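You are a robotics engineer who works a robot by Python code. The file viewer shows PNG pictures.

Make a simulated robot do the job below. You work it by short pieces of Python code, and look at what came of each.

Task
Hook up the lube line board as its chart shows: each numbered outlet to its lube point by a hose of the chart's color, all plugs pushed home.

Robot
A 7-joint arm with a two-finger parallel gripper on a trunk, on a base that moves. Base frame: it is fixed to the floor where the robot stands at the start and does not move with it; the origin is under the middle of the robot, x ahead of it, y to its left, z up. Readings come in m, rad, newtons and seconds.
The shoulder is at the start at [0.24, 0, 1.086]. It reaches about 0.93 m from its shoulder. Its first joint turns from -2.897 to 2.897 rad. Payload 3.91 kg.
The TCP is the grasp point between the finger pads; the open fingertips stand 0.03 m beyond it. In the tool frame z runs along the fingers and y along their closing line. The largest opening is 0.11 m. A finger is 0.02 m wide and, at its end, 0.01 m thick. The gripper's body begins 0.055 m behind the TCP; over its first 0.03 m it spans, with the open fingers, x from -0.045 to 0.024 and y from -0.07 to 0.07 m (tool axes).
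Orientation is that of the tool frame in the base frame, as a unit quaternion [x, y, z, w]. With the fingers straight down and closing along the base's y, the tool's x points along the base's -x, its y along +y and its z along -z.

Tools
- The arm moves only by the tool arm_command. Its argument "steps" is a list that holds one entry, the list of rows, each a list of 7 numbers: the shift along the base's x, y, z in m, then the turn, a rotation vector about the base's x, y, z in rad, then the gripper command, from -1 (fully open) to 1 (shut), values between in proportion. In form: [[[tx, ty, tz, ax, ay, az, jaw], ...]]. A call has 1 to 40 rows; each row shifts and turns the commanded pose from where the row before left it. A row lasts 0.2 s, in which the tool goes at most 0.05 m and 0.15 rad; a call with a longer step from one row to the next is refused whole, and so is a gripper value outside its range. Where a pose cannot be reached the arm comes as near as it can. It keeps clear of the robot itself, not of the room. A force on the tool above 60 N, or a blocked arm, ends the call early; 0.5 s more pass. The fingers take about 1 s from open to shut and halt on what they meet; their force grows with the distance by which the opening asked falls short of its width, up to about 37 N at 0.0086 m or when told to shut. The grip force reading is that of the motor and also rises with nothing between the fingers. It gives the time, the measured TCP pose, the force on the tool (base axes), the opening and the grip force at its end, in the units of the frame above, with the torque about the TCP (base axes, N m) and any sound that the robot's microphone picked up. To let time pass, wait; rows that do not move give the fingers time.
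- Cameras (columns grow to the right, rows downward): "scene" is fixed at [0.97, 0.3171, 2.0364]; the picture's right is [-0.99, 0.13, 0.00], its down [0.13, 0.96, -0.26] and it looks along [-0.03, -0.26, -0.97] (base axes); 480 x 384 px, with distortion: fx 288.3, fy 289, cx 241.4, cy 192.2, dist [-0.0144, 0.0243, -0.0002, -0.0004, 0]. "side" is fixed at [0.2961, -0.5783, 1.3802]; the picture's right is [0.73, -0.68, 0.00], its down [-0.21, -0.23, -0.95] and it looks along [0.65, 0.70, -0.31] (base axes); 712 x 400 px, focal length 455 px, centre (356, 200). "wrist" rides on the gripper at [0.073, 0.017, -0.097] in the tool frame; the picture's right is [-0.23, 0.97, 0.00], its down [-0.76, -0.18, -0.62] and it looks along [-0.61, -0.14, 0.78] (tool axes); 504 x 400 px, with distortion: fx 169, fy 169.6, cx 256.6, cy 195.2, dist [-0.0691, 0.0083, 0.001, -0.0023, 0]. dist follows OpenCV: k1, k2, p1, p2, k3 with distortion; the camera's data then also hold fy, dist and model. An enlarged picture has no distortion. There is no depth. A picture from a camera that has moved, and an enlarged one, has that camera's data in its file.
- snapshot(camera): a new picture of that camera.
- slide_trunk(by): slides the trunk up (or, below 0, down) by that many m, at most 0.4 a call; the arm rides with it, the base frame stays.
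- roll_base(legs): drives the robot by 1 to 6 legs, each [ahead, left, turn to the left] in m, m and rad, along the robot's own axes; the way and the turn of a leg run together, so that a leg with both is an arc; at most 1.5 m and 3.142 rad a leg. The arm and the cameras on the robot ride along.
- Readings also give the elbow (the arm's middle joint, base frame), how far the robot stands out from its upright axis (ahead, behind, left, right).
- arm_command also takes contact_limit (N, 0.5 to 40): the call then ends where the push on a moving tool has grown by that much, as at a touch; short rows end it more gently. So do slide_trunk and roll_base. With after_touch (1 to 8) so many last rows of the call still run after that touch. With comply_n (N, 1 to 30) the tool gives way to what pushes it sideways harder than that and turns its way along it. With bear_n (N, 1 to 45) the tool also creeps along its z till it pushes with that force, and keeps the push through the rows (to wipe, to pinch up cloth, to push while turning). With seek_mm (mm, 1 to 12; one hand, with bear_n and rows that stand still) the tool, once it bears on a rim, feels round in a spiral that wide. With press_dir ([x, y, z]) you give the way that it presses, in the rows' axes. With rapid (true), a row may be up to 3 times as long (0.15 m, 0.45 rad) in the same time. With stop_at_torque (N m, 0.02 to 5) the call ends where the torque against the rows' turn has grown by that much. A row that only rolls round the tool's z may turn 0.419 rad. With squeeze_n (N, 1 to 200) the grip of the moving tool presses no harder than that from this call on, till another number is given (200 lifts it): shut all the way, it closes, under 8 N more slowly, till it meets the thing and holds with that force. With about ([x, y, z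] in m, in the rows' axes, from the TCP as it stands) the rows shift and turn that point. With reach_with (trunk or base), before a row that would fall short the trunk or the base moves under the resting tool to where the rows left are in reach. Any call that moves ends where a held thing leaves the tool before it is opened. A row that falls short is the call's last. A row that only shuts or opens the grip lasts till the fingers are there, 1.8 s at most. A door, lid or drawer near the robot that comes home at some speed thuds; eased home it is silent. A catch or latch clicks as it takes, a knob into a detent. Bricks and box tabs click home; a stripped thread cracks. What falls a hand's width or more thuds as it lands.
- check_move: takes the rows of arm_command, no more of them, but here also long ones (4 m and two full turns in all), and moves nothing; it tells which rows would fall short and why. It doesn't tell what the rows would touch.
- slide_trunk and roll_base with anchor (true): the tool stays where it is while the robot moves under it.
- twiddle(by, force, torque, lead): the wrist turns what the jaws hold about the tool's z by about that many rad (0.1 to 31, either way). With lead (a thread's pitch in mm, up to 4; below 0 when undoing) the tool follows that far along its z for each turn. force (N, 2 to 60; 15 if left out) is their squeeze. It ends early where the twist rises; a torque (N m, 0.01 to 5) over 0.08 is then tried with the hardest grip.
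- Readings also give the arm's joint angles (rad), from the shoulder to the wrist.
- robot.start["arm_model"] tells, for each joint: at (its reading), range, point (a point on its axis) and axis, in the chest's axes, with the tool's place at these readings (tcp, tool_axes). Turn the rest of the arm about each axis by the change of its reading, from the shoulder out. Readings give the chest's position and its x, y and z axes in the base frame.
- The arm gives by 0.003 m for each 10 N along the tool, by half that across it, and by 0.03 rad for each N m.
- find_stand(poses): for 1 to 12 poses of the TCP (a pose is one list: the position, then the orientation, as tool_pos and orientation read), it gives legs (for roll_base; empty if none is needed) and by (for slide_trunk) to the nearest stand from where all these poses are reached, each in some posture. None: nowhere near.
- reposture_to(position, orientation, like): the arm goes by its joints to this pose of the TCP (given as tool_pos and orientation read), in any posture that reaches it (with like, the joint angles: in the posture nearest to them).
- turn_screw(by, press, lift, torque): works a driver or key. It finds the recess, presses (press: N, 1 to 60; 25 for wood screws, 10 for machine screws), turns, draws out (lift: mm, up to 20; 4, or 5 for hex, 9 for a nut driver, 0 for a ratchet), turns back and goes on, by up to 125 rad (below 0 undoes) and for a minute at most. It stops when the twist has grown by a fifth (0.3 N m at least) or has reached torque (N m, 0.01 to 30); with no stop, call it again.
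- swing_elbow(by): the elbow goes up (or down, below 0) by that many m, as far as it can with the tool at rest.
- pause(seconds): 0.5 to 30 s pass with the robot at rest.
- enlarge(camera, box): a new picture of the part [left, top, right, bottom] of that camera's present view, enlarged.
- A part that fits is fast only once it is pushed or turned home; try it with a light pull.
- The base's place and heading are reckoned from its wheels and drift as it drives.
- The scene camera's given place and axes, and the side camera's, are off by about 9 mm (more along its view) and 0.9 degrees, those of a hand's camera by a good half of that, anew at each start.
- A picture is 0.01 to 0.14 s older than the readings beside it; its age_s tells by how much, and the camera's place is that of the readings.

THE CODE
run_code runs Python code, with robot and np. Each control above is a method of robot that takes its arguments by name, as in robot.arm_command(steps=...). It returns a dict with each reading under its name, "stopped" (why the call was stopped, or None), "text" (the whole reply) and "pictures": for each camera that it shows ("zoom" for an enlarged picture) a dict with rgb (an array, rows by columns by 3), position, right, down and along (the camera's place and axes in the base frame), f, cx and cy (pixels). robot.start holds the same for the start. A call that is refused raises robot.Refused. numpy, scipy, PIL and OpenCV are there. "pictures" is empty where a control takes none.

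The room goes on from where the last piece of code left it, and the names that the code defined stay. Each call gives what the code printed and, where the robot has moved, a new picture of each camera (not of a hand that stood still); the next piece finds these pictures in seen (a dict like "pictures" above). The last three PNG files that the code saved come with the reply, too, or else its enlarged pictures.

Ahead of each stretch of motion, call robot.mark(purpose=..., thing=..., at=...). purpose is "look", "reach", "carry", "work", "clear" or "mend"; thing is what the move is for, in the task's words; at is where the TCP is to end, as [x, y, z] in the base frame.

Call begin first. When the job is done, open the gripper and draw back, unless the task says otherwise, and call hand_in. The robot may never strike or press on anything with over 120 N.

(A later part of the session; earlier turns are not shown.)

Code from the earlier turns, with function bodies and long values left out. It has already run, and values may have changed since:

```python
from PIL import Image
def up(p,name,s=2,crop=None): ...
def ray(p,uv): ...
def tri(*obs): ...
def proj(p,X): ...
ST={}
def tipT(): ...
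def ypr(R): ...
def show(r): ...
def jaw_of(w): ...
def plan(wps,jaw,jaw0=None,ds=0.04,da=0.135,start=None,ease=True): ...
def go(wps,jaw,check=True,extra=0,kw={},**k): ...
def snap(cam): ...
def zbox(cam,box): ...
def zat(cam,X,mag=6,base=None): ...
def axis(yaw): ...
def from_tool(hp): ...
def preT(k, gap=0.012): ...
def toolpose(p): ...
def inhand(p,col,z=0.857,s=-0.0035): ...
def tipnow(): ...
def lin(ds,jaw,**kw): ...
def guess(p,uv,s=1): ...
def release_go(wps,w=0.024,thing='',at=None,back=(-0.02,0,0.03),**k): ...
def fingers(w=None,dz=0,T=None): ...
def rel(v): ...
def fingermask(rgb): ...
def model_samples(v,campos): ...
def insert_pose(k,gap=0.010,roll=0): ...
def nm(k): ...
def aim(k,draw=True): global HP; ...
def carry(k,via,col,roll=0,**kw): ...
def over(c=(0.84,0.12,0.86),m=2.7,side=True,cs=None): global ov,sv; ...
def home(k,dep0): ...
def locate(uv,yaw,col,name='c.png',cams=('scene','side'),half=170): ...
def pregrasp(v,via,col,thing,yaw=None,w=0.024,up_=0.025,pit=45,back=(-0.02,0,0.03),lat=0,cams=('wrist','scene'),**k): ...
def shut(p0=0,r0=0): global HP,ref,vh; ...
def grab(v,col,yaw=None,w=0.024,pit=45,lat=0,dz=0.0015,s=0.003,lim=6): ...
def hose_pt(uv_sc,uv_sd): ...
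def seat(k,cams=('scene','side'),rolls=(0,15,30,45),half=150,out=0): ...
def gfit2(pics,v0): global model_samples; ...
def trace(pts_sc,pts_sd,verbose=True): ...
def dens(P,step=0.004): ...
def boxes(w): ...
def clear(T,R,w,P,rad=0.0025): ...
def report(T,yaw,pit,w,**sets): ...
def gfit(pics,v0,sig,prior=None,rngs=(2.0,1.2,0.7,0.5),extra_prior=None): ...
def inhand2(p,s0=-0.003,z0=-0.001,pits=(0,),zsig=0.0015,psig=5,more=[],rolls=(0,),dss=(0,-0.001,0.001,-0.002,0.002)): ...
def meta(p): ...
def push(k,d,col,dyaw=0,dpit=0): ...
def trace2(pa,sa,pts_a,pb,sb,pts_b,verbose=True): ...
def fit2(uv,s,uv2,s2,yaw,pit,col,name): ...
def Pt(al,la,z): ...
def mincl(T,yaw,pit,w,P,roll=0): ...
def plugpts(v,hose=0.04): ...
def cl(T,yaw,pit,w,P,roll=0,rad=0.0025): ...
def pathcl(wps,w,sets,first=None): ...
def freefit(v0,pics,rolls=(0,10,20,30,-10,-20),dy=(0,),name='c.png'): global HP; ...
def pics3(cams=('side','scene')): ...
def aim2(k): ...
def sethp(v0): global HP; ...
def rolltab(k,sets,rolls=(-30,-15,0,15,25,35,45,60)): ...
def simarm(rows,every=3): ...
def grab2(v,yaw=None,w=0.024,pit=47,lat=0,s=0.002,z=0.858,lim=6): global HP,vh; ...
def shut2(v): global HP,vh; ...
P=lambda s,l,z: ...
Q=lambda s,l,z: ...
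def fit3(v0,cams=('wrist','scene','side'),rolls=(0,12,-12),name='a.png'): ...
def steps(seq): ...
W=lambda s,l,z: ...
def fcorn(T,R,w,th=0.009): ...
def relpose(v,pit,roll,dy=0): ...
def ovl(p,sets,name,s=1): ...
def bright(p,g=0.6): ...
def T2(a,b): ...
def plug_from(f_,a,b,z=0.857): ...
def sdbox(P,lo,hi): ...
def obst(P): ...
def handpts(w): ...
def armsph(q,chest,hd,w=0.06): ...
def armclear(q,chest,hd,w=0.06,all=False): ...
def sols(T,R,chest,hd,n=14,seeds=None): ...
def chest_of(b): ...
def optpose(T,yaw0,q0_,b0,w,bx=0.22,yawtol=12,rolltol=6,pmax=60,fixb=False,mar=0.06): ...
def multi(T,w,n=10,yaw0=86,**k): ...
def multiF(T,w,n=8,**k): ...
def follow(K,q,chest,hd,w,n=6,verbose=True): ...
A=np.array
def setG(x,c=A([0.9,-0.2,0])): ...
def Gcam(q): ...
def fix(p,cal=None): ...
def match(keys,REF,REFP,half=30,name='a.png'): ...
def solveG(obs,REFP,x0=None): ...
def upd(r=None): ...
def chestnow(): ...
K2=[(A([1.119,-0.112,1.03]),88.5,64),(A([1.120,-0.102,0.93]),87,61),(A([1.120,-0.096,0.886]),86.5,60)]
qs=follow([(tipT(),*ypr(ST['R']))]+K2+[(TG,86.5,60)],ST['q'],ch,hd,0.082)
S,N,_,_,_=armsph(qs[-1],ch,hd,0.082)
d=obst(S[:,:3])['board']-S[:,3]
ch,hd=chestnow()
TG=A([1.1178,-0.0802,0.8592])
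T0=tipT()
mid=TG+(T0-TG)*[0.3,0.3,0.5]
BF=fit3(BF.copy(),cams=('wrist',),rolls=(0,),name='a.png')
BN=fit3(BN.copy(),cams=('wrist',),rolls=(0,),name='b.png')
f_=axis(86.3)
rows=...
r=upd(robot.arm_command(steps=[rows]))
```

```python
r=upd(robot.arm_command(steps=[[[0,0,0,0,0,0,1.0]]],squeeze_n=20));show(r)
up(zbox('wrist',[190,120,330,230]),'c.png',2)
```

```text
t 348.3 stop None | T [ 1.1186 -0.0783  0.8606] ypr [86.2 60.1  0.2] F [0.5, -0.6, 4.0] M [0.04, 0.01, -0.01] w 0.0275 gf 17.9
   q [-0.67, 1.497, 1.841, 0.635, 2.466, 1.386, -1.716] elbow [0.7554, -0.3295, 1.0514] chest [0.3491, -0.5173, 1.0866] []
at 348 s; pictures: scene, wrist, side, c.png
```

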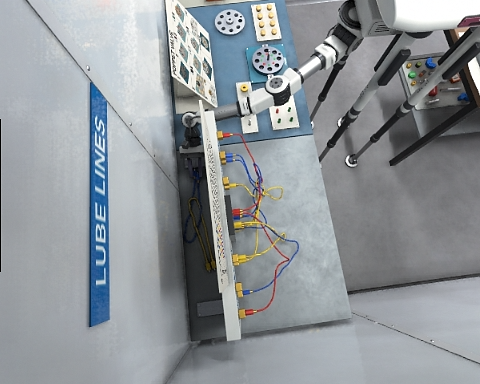

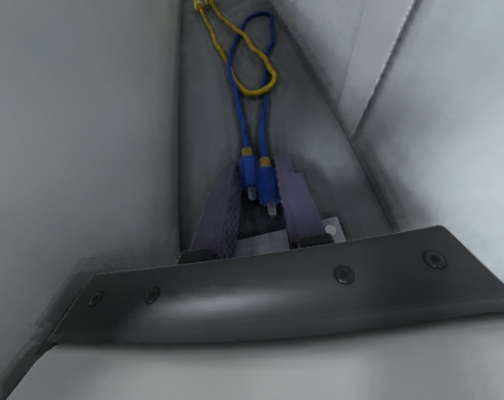

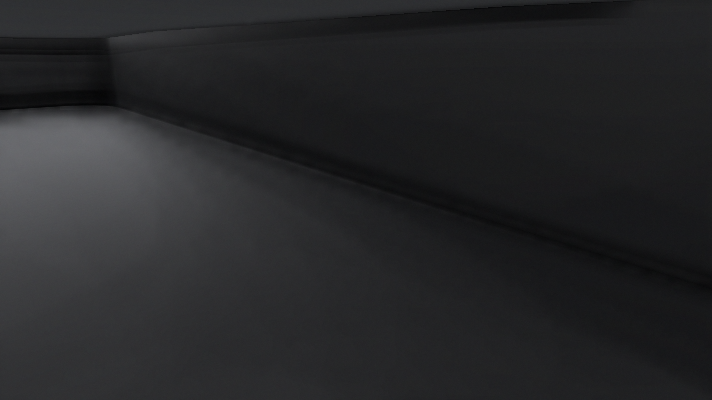

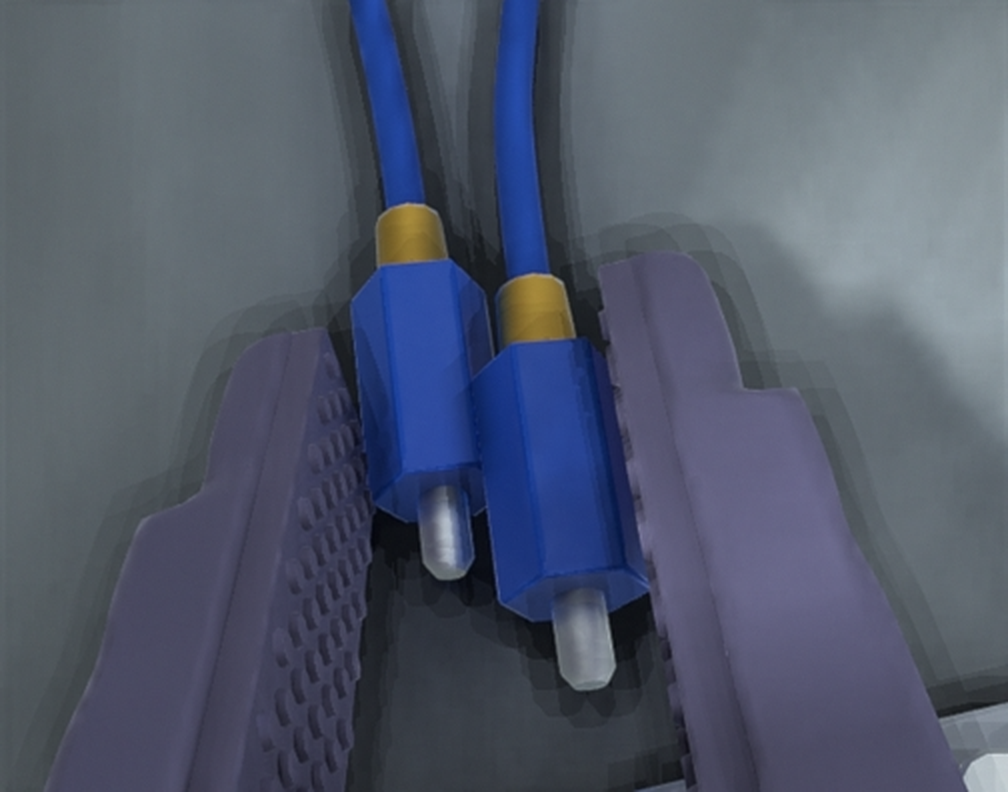

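```python
robot.mark(purpose='carry',thing='blue hose, with the yellow one linked in it, out from behind the board',at=[1.03,-0.31,1.52])
r=go([(A([1.120,-0.084,0.872]),86.5,60),(A([1.120,-0.094,0.893]),87,60)],1.0,ds=0.012)
up(zbox('wrist',[190,120,330,230]),'c.png',2)
```

```text
t 349.8 stop None | T [ 1.1202 -0.0942  0.89  ] ypr [87.1 59.5  0.1] F [0.4, -0.5, 0.1] M [0.0, 0.03, 0.0] w 0.0273 gf 17.7
   q [-0.672, 1.543, 1.82, 0.679, 2.442, 1.454, -1.705] elbow [0.7581, -0.329, 1.0675] chest [0.3494, -0.5171, 1.0865] []
at 350 s; pictures: scene, wrist, side, c.png
```

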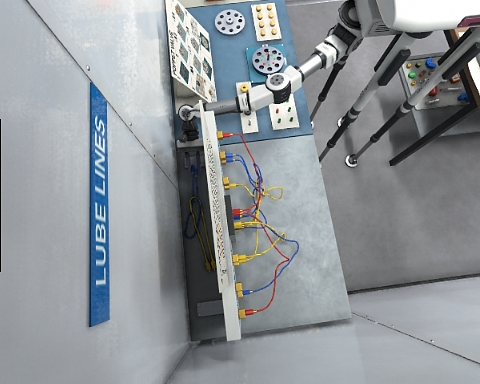

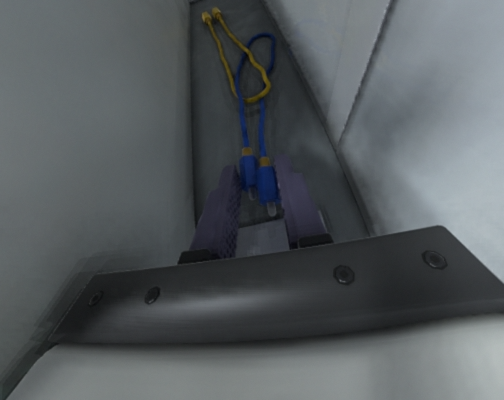

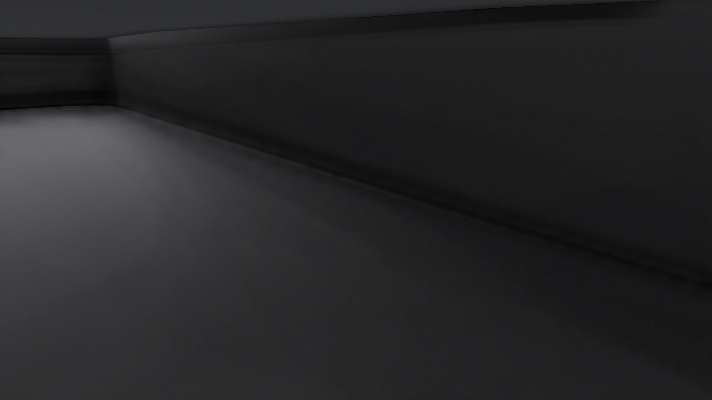

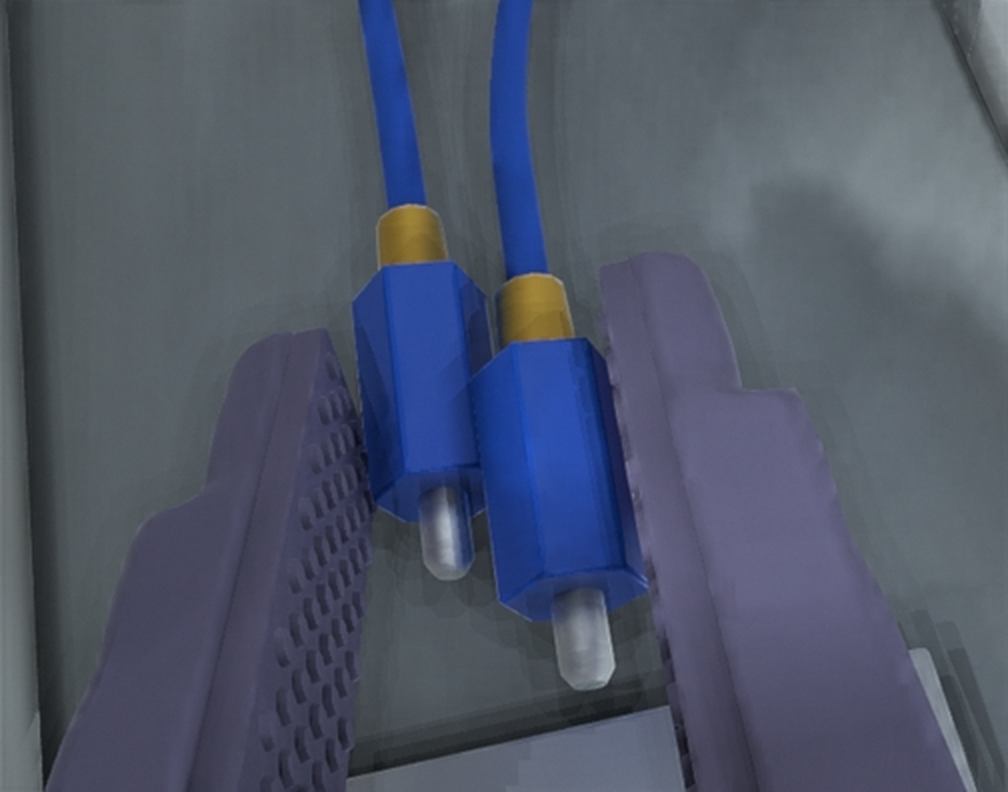

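```python
ch,hd=chestnow()
K3=[(A([1.120,-0.104,0.95]),87.5,61),(A([1.119,-0.113,1.035]),88.5,64),(A([1.118,-0.142,1.12]),88.5,66),(A([1.112,-0.19,1.21]),84,70),(A([1.10,-0.235,1.29]),76,76)]
qs=follow([(tipT(),*ypr(ST['R']))]+K3,ST['q'],ch,hd,0.03)
r=go(K3,1.0,ds=0.018,da=0.08)
up(zbox('wrist',[150,100,380,280]),'a.png',2);up(zbox('scene',[110,30,290,290]),'b.png',2.4)
```

```text
[ 1.12  -0.104  0.95  87.5   61.     0.   ] min 15 ('board', 'hand') q [-0.68  1.63  1.8   0.74  2.43  1.53 -1.68] elb [ 0.75 -0.32  1.1 ] wr [ 1.11 -0.31  1.06] 
[ 1.119 -0.113  1.035 88.5   64.     0.   ] min 16 ('board', 'hand') q [-0.67  1.73  1.79  0.75  2.42  1.61 -1.62] elb [ 0.75 -0.33  1.14] wr [ 1.11 -0.32  1.14] 
[ 1.118 -0.142  1.12  88.5   66.     0.   ] min 17 ('board', 'hand') q [-0.62  1.85  1.77  0.74  2.4   1.69 -1.54] elb [ 0.75 -0.35  1.18] wr [ 1.11 -0.36  1.22] 
[ 1.112 -0.19   1.21  84.    70.     0.   ] min 24 ('board', 'hand') q [-0.63  1.98  1.74  0.87  2.39  1.76 -1.49] elb [ 0.74 -0.35  1.22] wr [ 1.09 -0.41  1.29] 
[ 1.1   -0.235  1.29  76.    76.     0.   ] min 43 ('wall', 'hand') q [-0.7   2.12  1.69  1.07  2.39  1.76 -1.45] elb [ 0.71 -0.35  1.27] wr [ 1.04 -0.46  1.35] 
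t 357.1 stop None | T [ 1.0986 -0.234   1.2913] ypr [76.2 76.1 -0. ] F [-0.5, -0.4, -1.7] M [-0.01, 0.02, 0.01] w 0.0269 gf 17.3
   q [-0.705, 2.129, 1.695, 1.068, 2.374, 1.759, -1.447] elbow [0.7103, -0.3524, 1.2727] chest [0.3495, -0.5172, 1.0865] []
at 357 s; pictures: scene, wrist, side, a.png, b.png
```

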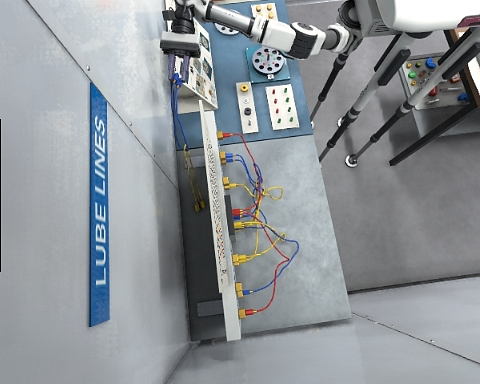

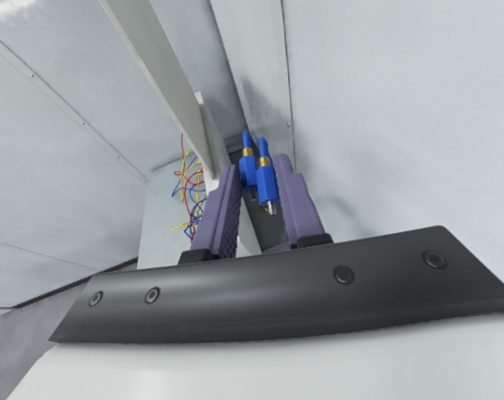

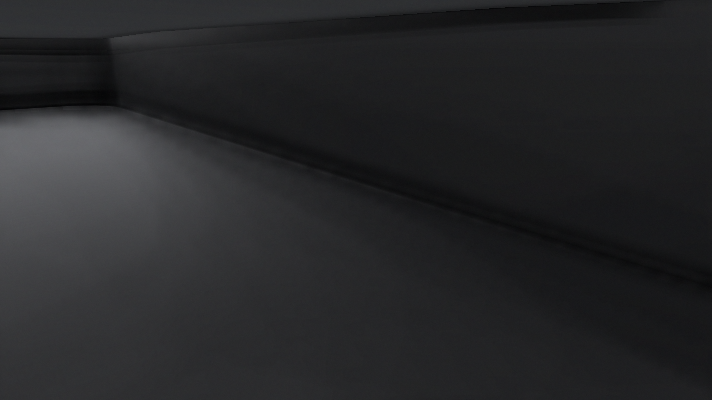

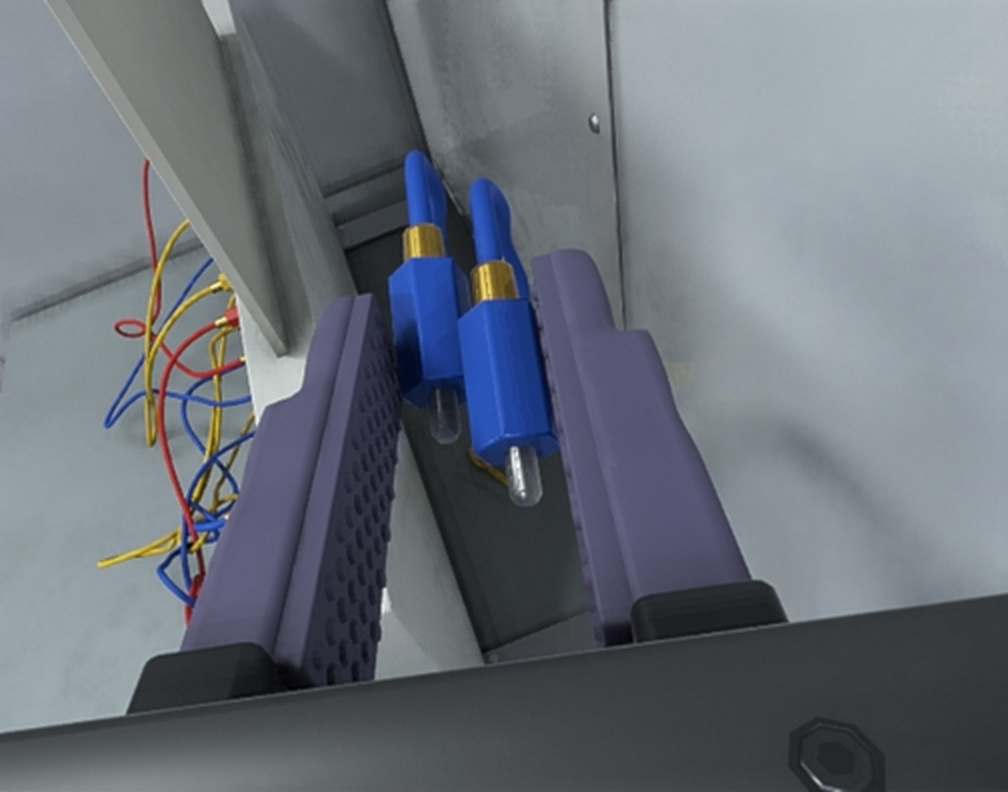

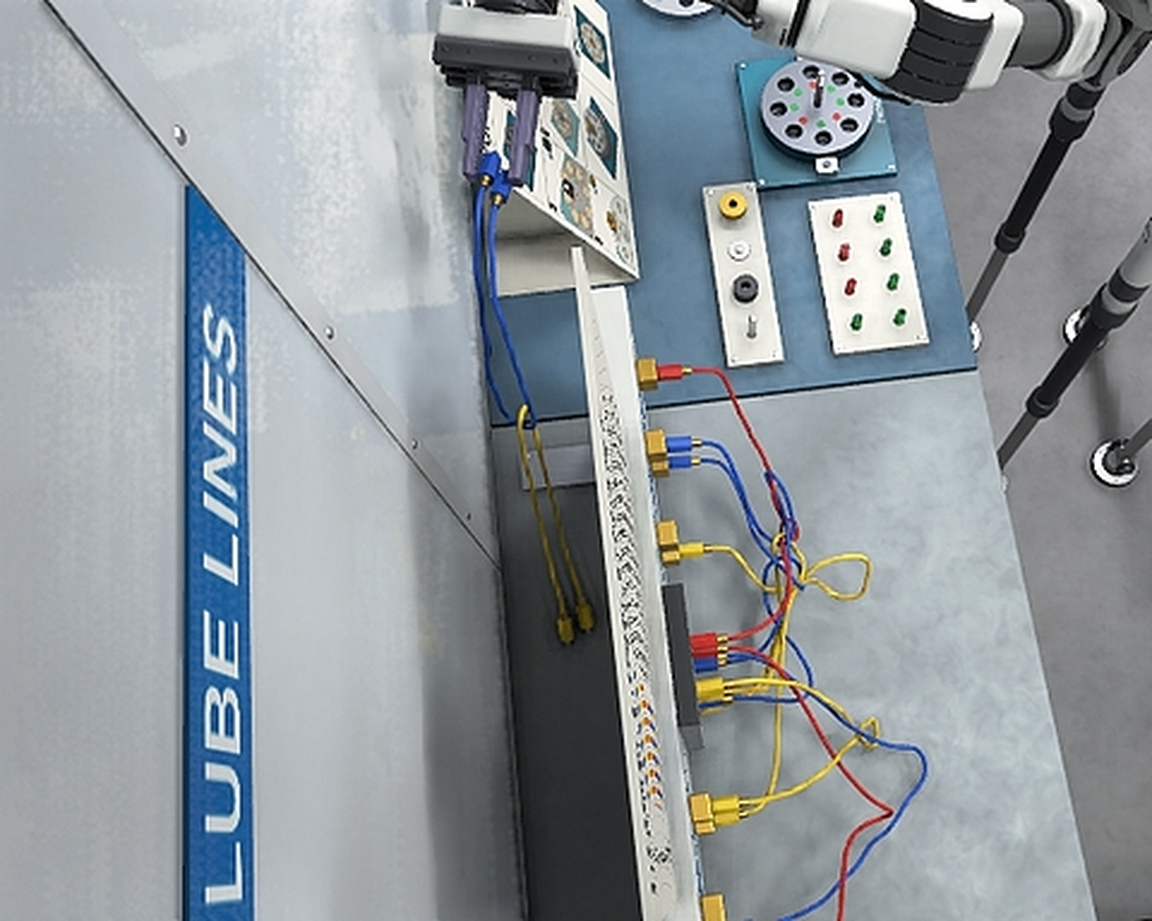

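```python
up(zbox('wrist',[190,120,330,230]),'c.png',2)
pz=zat('scene',tipT());u=proj(fix(pz),tipT())[0];Image.fromarray(pz['rgb'][max(0,int(u[1])-80):int(u[1])+80,int(u[0])-100:int(u[0])+100]).resize((1000,800),Image.BICUBIC).save('b.png')
```

```text
at 360 s; pictures: c.png, b.png
```

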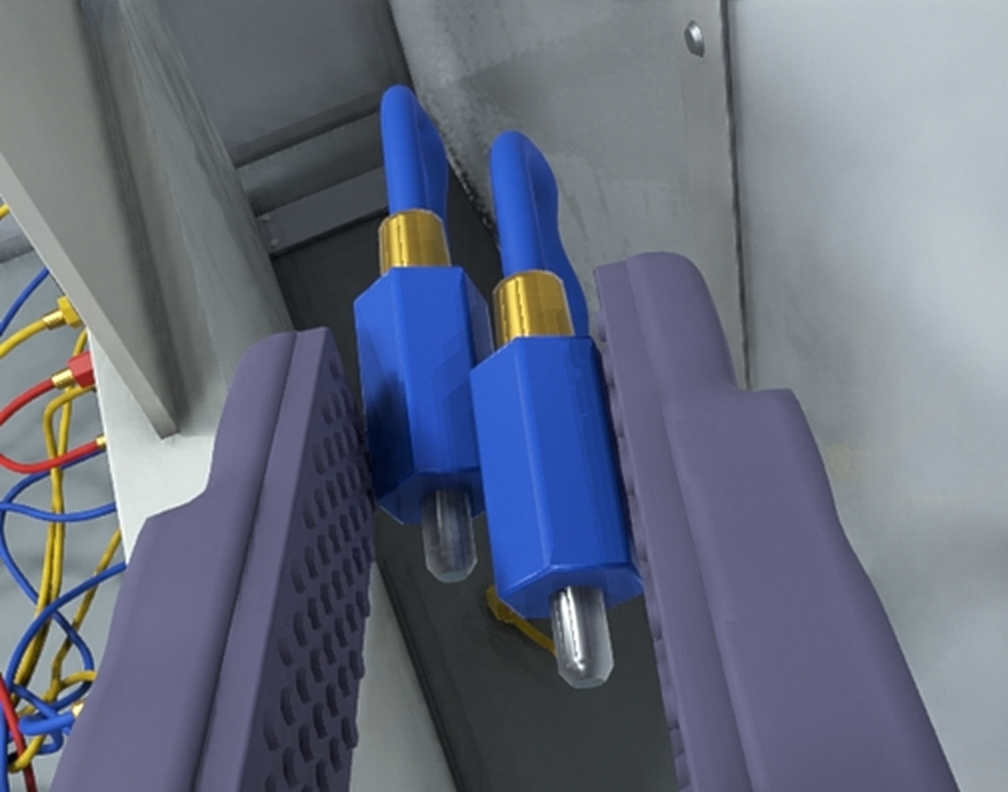

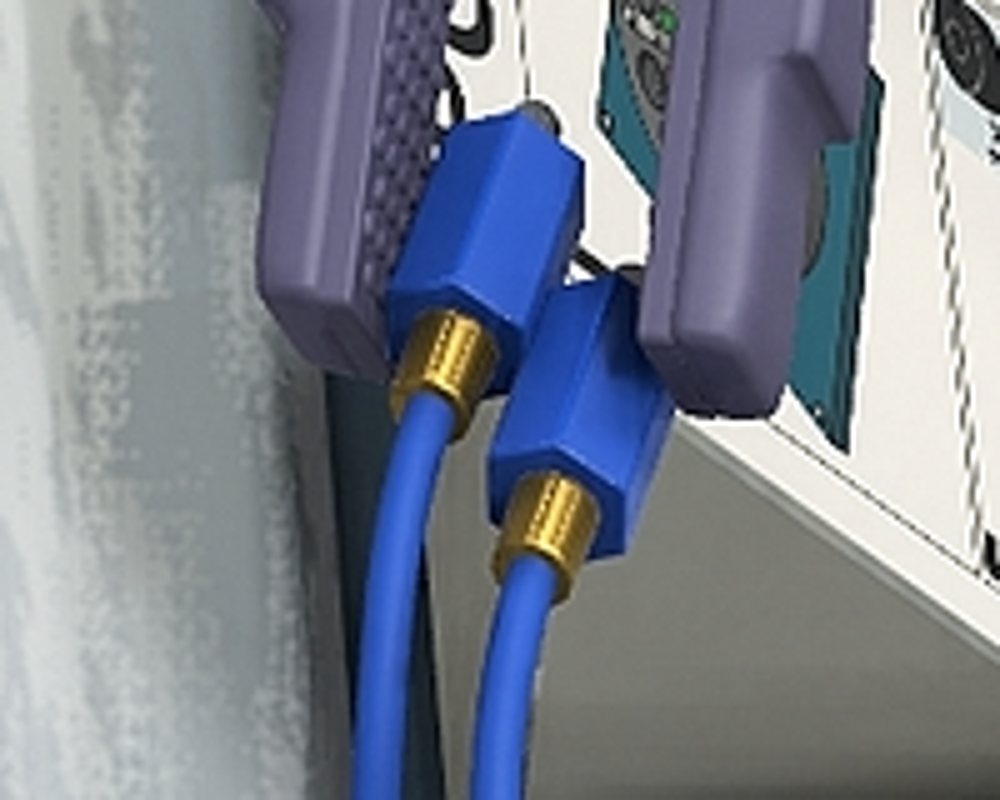

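```python
K4=[(A([1.085,-0.275,1.39]),66,84),(A([1.065,-0.305,1.47]),57,90),(A([1.05,-0.315,1.535]),52,94)]
r=go(K4,1.0,ds=0.018,da=0.08)
up(zbox('wrist',[190,120,330,230]),'a.png',1.5);up(zbox('scene',[110,0,290,200]),'b.png',2.4)
```

```text
t 365.2 stop None | T [ 1.0524 -0.3174  1.5358] ypr [51.5 93.6 -0.1] F [0.4, 0.3, -0.5] M [-0.05, 0.06, 0.01] w 0.0266 gf 17.7
   q [-0.806, 2.161, 1.066, 1.208, 2.749, 1.587, -0.96] elbow [0.6772, -0.3363, 1.3021] chest [0.3504, -0.5175, 1.0881] []
at 365 s; pictures: scene, wrist, side, a.png, b.png
```

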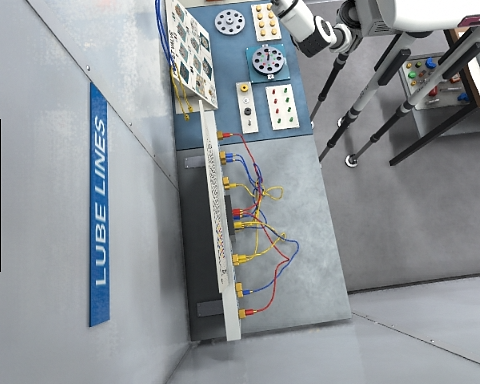

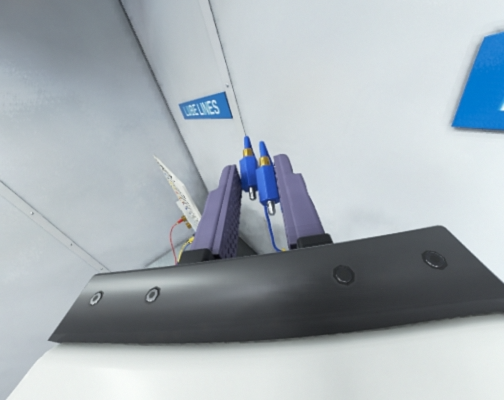

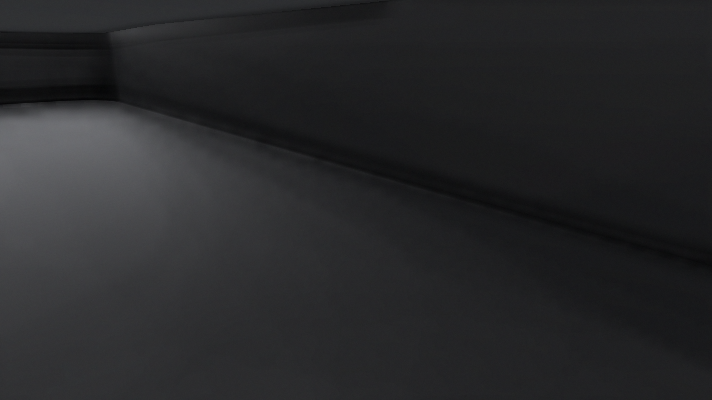

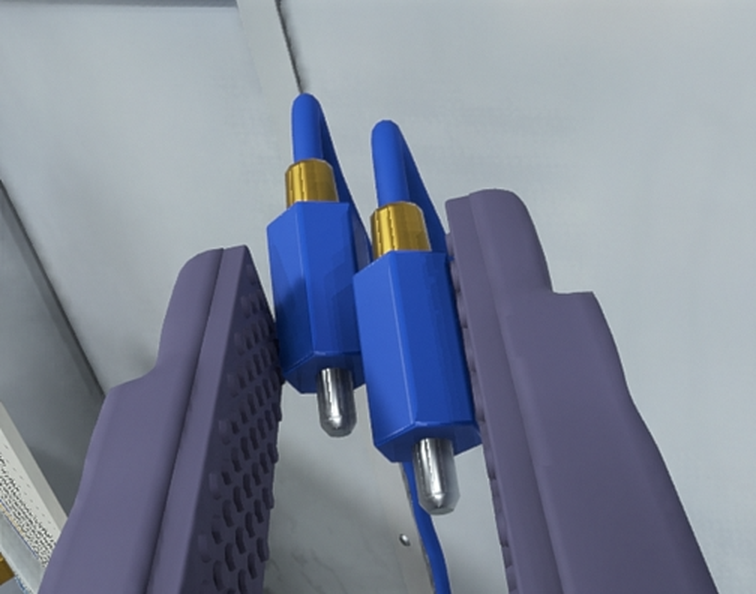

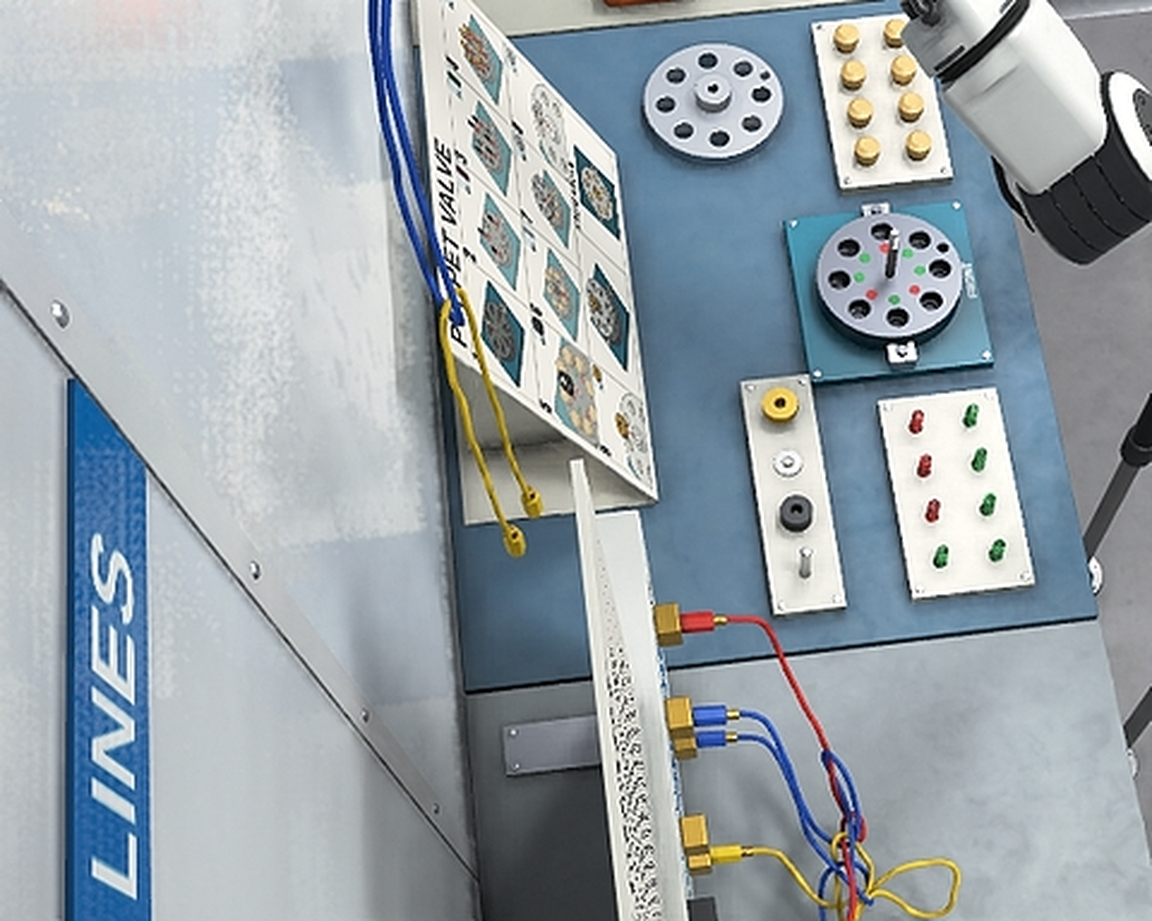

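```python
pz=zbox('scene',[110,0,290,200]);fz=fix(pz);rgb=pz['rgb'].astype(int)
m=(rgb[...,0]>110)&(rgb[...,1]>90)&(rgb[...,2]<45);m[:,236:]=False;m[:170]=False;m[260:]=False
vv,uu=np.nonzero(m);i=vv.argmax();o,d=ray(fz,(uu[i],vv[i]));Xb=o+d*((-0.28-o[1])/d[1]);print('chain bottom',Xb.round(3))
K5=[(A([0.98,-0.32,1.545]),52,94),(A([0.87,-0.305,1.55]),55,93),(A([0.785,-0.275,1.55]),60,92)]
ch,hd=chestnow();qs=follow([(tipT(),*ypr(ST['R']))]+K5,ST['q'],ch,hd,0.03)
if Xb[2]>0.93:
    robot.mark(purpose='carry',thing='blue and yellow hoses to the front of the table',at=[0.71,-0.07,0.875])
    r=go(K5,1.0,ds=0.016,da=0.08);print(r['stands out'])
    up(zbox('wrist',[190,120,330,230]),'a.png',1.5);up(zbox('scene',[200,0,400,220]),'b.png',2.4)
```

```text
chain bottom [ 1.129 -0.28   0.889]
[ 0.98  -0.32   1.545 52.    94.     0.   ] min 136 ('wall', 'hand') q [-0.97  2.16  0.92  1.44  2.7   1.73 -0.94] elb [ 0.64 -0.3   1.31] wr [ 0.84 -0.5   1.53] 
[ 0.87  -0.305  1.55  55.    93.     0.   ] min 165 ('fixt', 'upper') q [-1.18  2.15  0.7   1.67  2.62  1.91 -0.89] elb [ 0.58 -0.26  1.31] wr [ 0.74 -0.5   1.54] 
[ 0.785 -0.275  1.55  60.    92.     0.   ] min 165 ('fixt', 'upper') q [-1.38  2.15  0.56  1.79  2.53  2.01 -0.86] elb [ 0.52 -0.24  1.31] wr [ 0.67 -0.48  1.54]
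at 368 s; pictures: 1866_zoom.png
```

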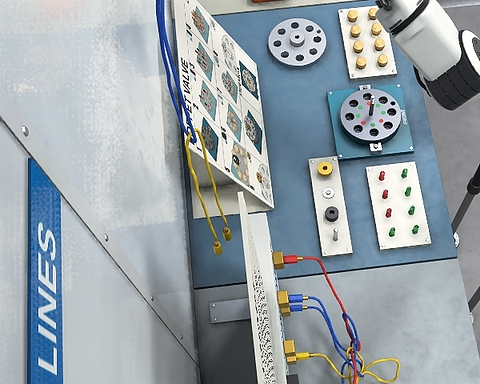

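```python
K5=[(A([0.99,-0.348,1.545]),50,94),(A([0.90,-0.345,1.55]),50,93),(A([0.82,-0.315,1.55]),50,92),(A([0.765,-0.275,1.55]),50,92)]
robot.mark(purpose='carry',thing='blue and yellow hoses to the front of the table',at=[0.71,-0.07,0.875])
r=go(K5,1.0,ds=0.015,da=0.08)
if r: print(r['stands out'])
up(zbox('wrist',[190,120,330,230]),'a.png',1.5);up(zbox('scene',[200,0,400,220]),'b.png',2.4)
```

```text
t 371.8 stop None | T [ 0.788  -0.2989  1.548 ] ypr [50.1 92.3  0.2] F [0.0, -0.3, -1.5] M [-0.11, 0.01, 0.01] w 0.0267 gf 18.4
   q [-1.264, 2.058, 0.443, 1.841, 2.56, 2.014, -0.747] elbow [0.561, -0.2376, 1.2852] chest [0.3505, -0.5176, 1.0883] []
[0.595, 0.34, 0.354, 0.34]
at 372 s; pictures: scene, wrist, side, a.png, b.png
```

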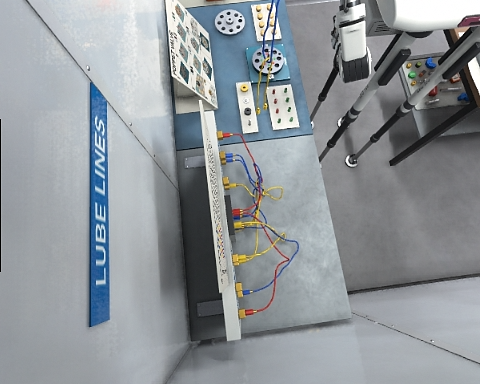

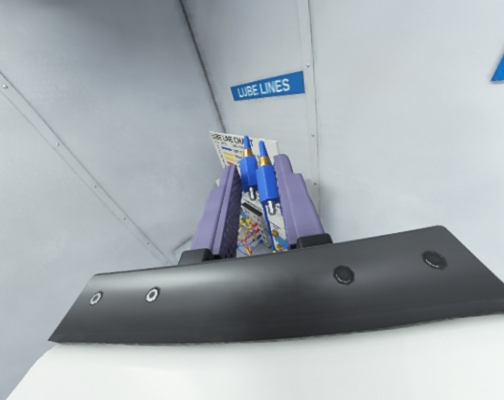

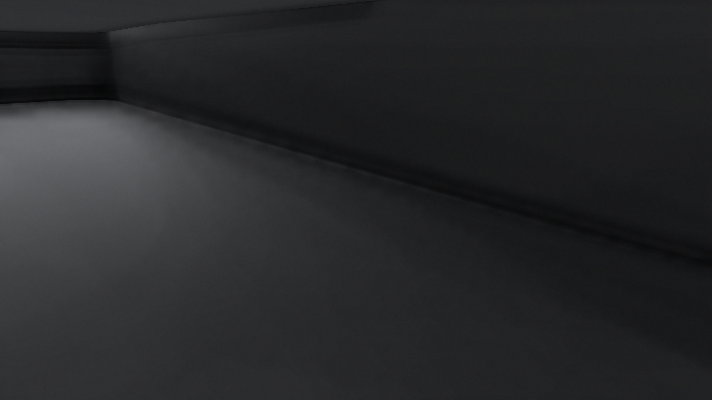

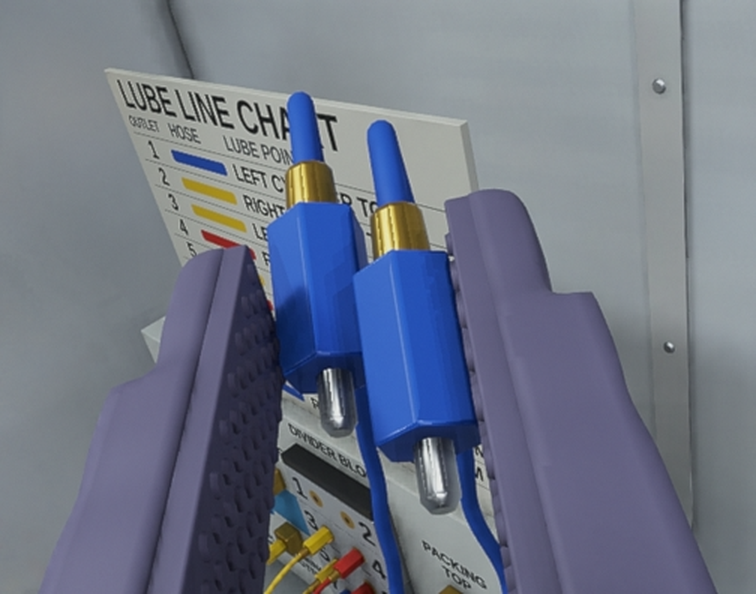

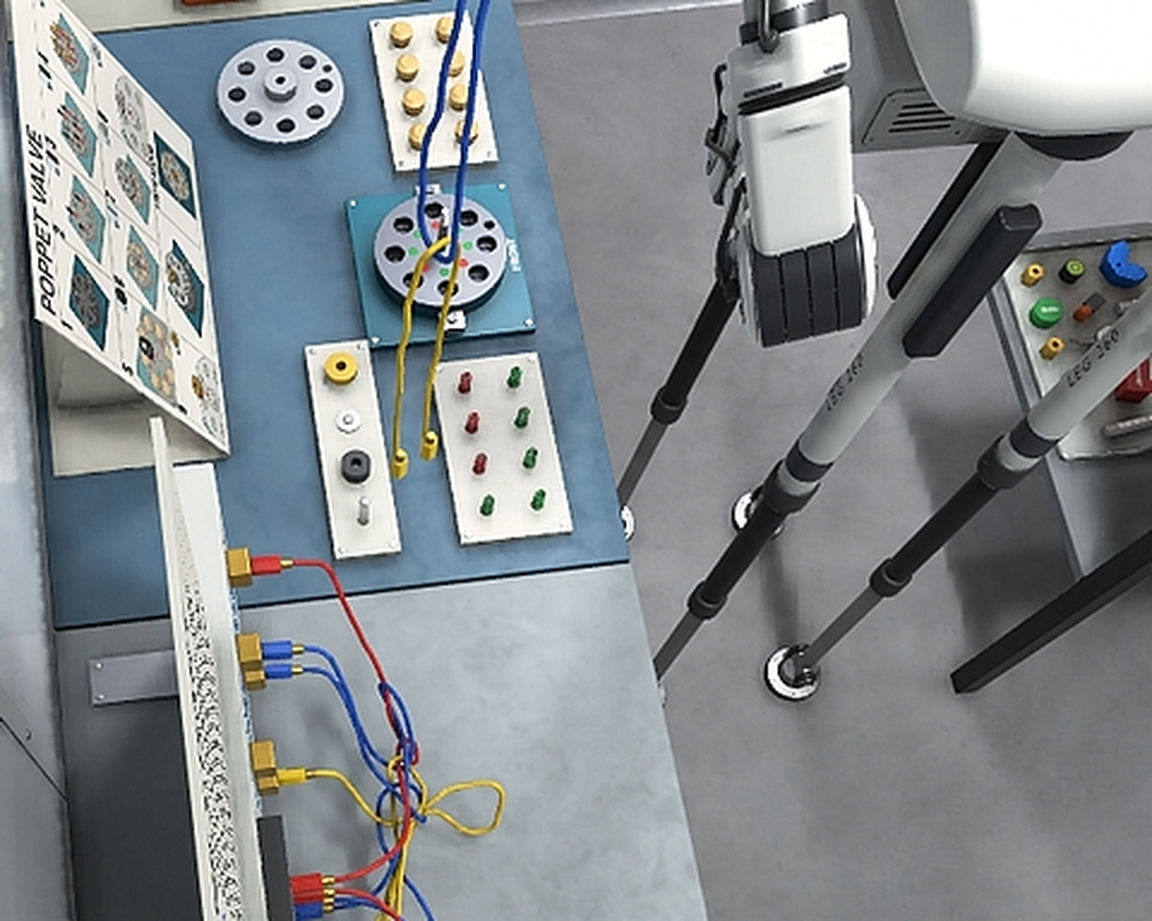

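```python
x,y_,h=ST['r']['robot x, y, heading'];dx,dy=0.10-x,0.04-y_
leg=[float(np.cos(h)*dx+np.sin(h)*dy),float(-np.sin(h)*dx+np.cos(h)*dy),float(-h)];print(leg)
r=upd(robot.roll_base(legs=[leg],contact_limit=15));show(r);print(r['robot x, y, heading'],r['stands out'])
up(zbox('wrist',[190,120,330,230]),'a.png',1.5);up(zbox('side',[130,20,530,360]),'b.png',2.4)
```

```text
[-0.12027138022891738, 0.5497957121493685, 0.021]
t 392.6 stop None | T [0.6589 0.2752 1.548 ] ypr [52.4 92.3  0.1] F [1.1, -0.1, -0.5] M [-0.04, 0.04, 0.01] w 0.0267 gf 18.5
   q [-1.262, 2.059, 0.443, 1.84, 2.56, 2.012, -0.747] elbow [0.4302, 0.3253, 1.2828] chest [0.2299, 0.0357, 1.0882] []
[0.09, 0.0361, 0.015] [0.595, 0.34, 0.354, 0.34]
at 393 s; pictures: scene, wrist, side, a.png, b.png
```

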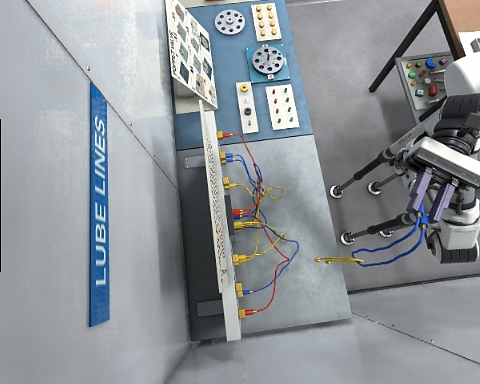

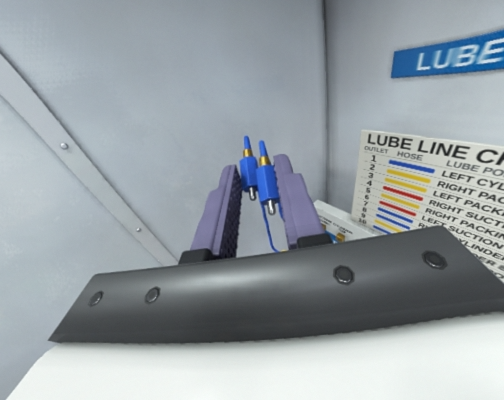

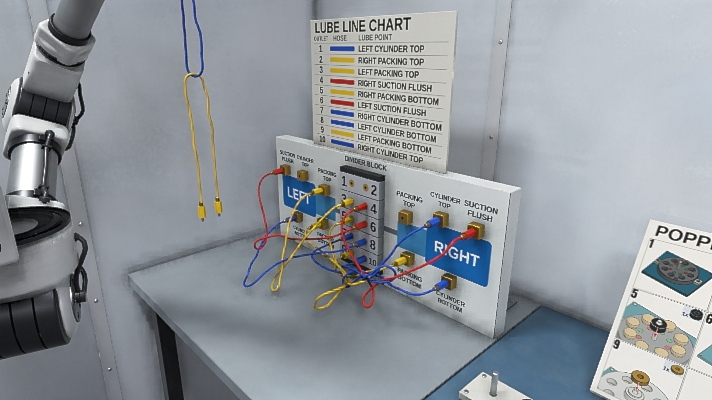

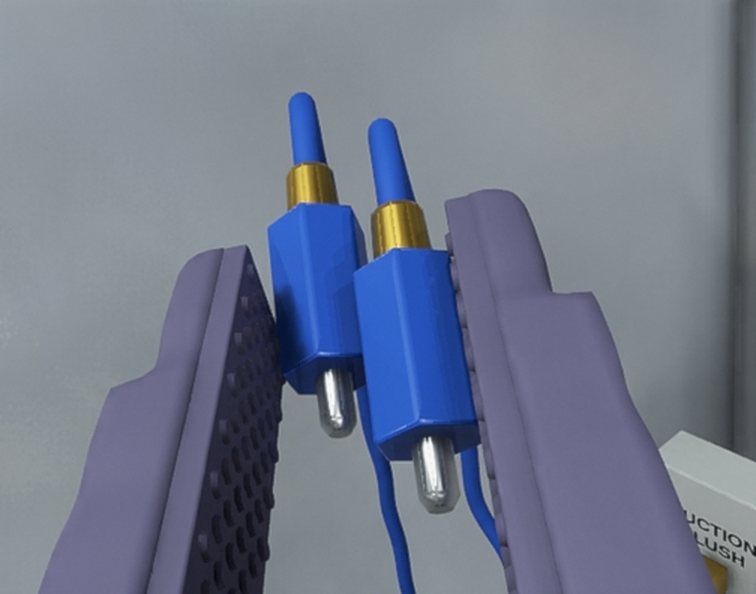

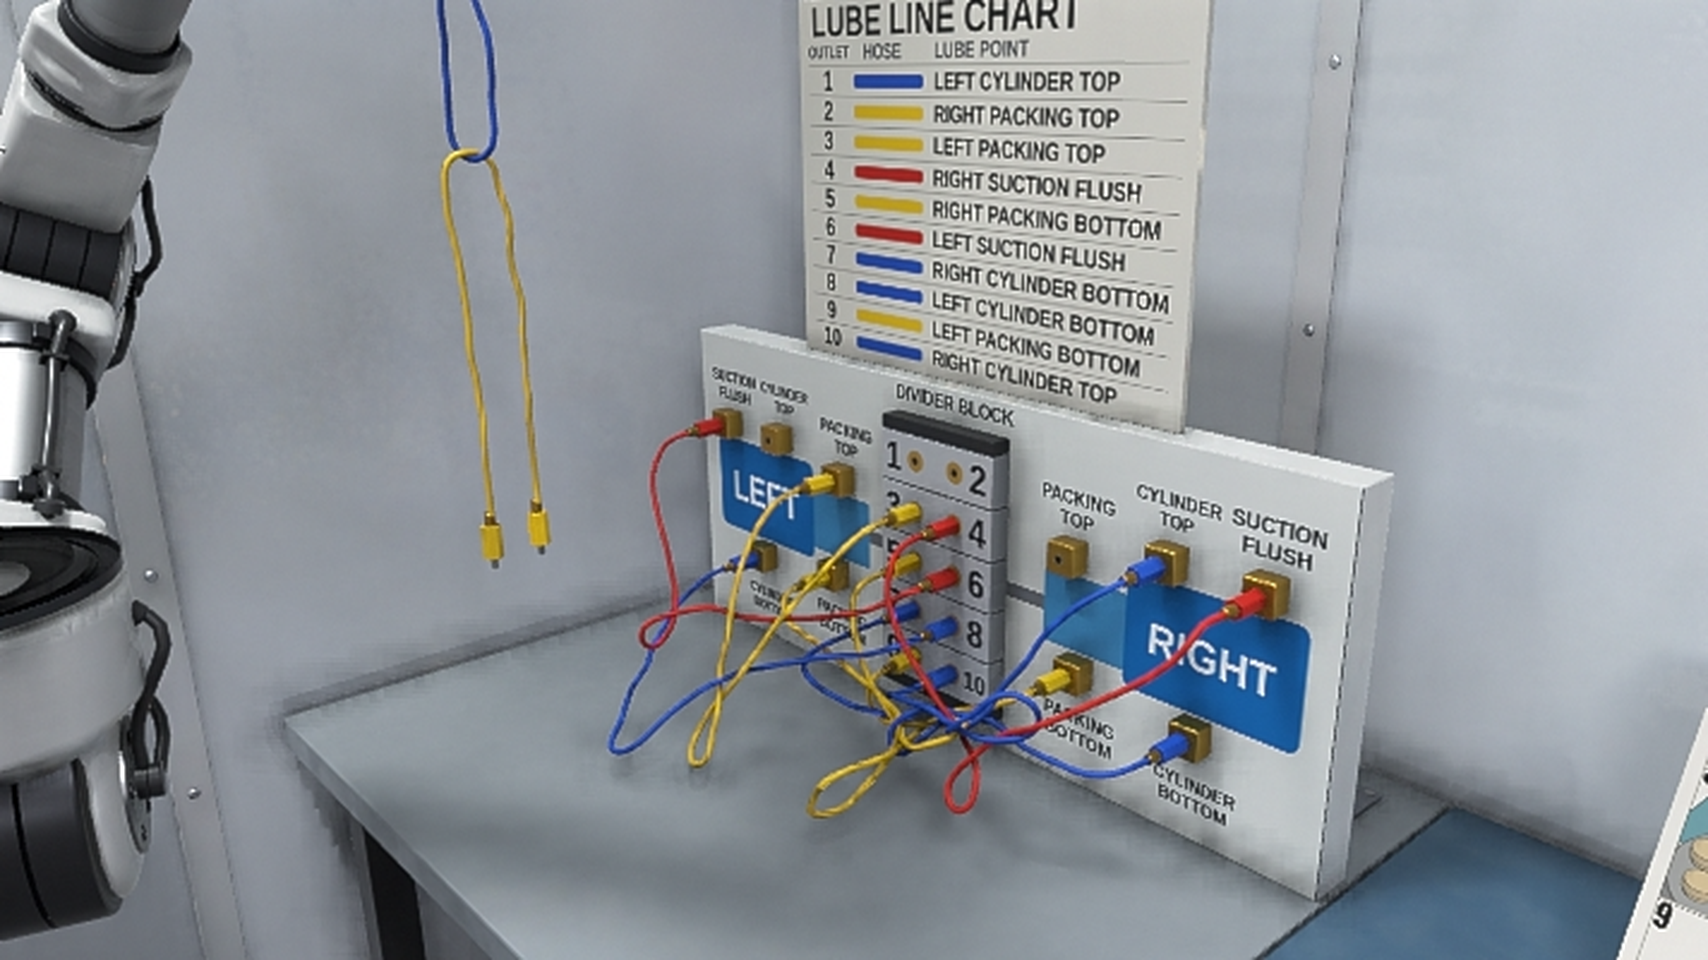

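```python
ps=zbox('side',[170,170,260,240]);pc=zbox('scene',[300,235,365,285])
def lowest(p,sel):
    rgb=p['rgb'].astype(int);return np.nonzero((rgb[...,0]>130)&(rgb[...,1]>100)&(rgb[...,2]<70)&sel(*np.indices(rgb.shape[:2])))
s0=snap('side');c0=snap('scene')
X1,e=tri((fix(c0),(317,260)),(fix(s0),(203,213)));X2,e2=tri((fix(c0),(324,260)),(fix(s0),(218,207)));print(X1.round(3),e,X2.round(3),e2)
X3,e=tri((fix(c0),(360,261)),(fix(s0),(195,76)));print('link',X3.round(3),e,'T',tipT().round(3))
ch,hd=chestnow()
KL=[(A([0.655,0.305,1.46]),58,84),(A([0.655,0.31,1.385]),62,76),(A([0.65,0.24,1.32]),66,70),(A([0.635,0.12,1.21]),72,62),(A([0.63,0.03,1.08]),76,56),(A([0.675,-0.05,0.96]),80,52),(A([0.725,-0.105,0.885]),84,50),(A([0.735,-0.115,0.863]),84,50)]
qs=follow([(tipT(),*ypr(ST['R']))]+KL,ST['q'],ch,hd,0.03)
rows=plan(KL,1.0,ds=0.03);print(len(rows),robot.check_move(steps=[rows])['text'][:600])
```

```text
[0.702 0.327 1.037] [0.0149, 0.0149] [0.707 0.318 1.056] [0.0101, 0.0101]
link [0.696 0.332 1.333] [0.005, 0.005] T [0.659 0.275 1.548]
[ 0.655  0.305  1.46  58.    84.     0.   ] min 341 ('chart', 'hand') q [-1.52  2.05  0.57  1.99  2.29  2.01 -1.04] elb [0.35 0.35 1.28] wr [0.53 0.11 1.48] 
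[ 0.655  0.31   1.385 62.    76.     0.   ] min 339 ('chart', 'hand') q [-1.64  2.08  0.67  2.09  2.09  2.01 -1.27] elb [0.32 0.34 1.29] wr [0.55 0.11 1.44] 
[ 0.65  0.24  1.32 66.   70.    0.  ] min 304 ('plugs', 'hand') q [-1.68  2.16  0.7   2.24  1.83  2.01 -1.59] elb [0.31 0.33 1.31] wr [0.54 0.06 1.39] ERR 0.027
[ 0.635  0.12   1.21  72.    62.     0.   ] min 225 ('plugs', 'hand') q [-1.5   2.16  0.8   2.45  1.52  2.01 -2.1 ] elb [0.37 0.32 1.31] wr [0.53 0.   1.32] ERR 0.092
[ 0.63  0.03  1.08 76.   56.    0.  ] min 179 ('plugs', 'hand') q [-0.77  2.16  1.41  2.41  1.29  2.01 -2.86] elb [0.56 0.23 1.29] wr [ 0.59 -0.12  1.19] ERR 0.073
[ 0.675 -0.05   0.96  80.    52.     0.   ] min 109 ('fixt', 'hand') q [-0.24  2.16  1.91  2.09  1.26  1.93 -3.  ] elb [0.63 0.09 1.28] wr [ 0.65 -0.23  1.11] ERR 0.008
[ 0.725 -0.105  0.885 84.    50.     0.   ] min 20 ('fixt', 'hand') q [ 0.03  2.07  2.19  1.8   1.26  1.79 -2.99] elb [0.65 0.01 1.24] wr [ 0.71 -0.28  1.04] 
[ 0.735 -0.115  0.863 84.    50.     0.   ] min 4 ('fixt', 'flange') q [ 0.07  2.01  2.22  1.73  1.29  1.78 -2.99] elb [ 0.66 -0.    1.22] wr [ 0.72 -0.29  1.01] 
29 would fall short: row 1, 2, 3, 4, 5, 6, 7, 8, 9, 10, 11, 12, 13, 14, 15, 16, 17, 18, 19, 20, 21, 22, 23, 24, 25, 26, 27, 28, 29 (row 1: the arm would meet the robot's body; short by 0.018 m and 0.035 rad; another posture of the arm reaches the last pose; with reach_with the robot looks for a place from which the rows are in reach)
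at 397 s; pictures: scene, wrist, side, 1878_zoom.png, 1879_zoom.png
```

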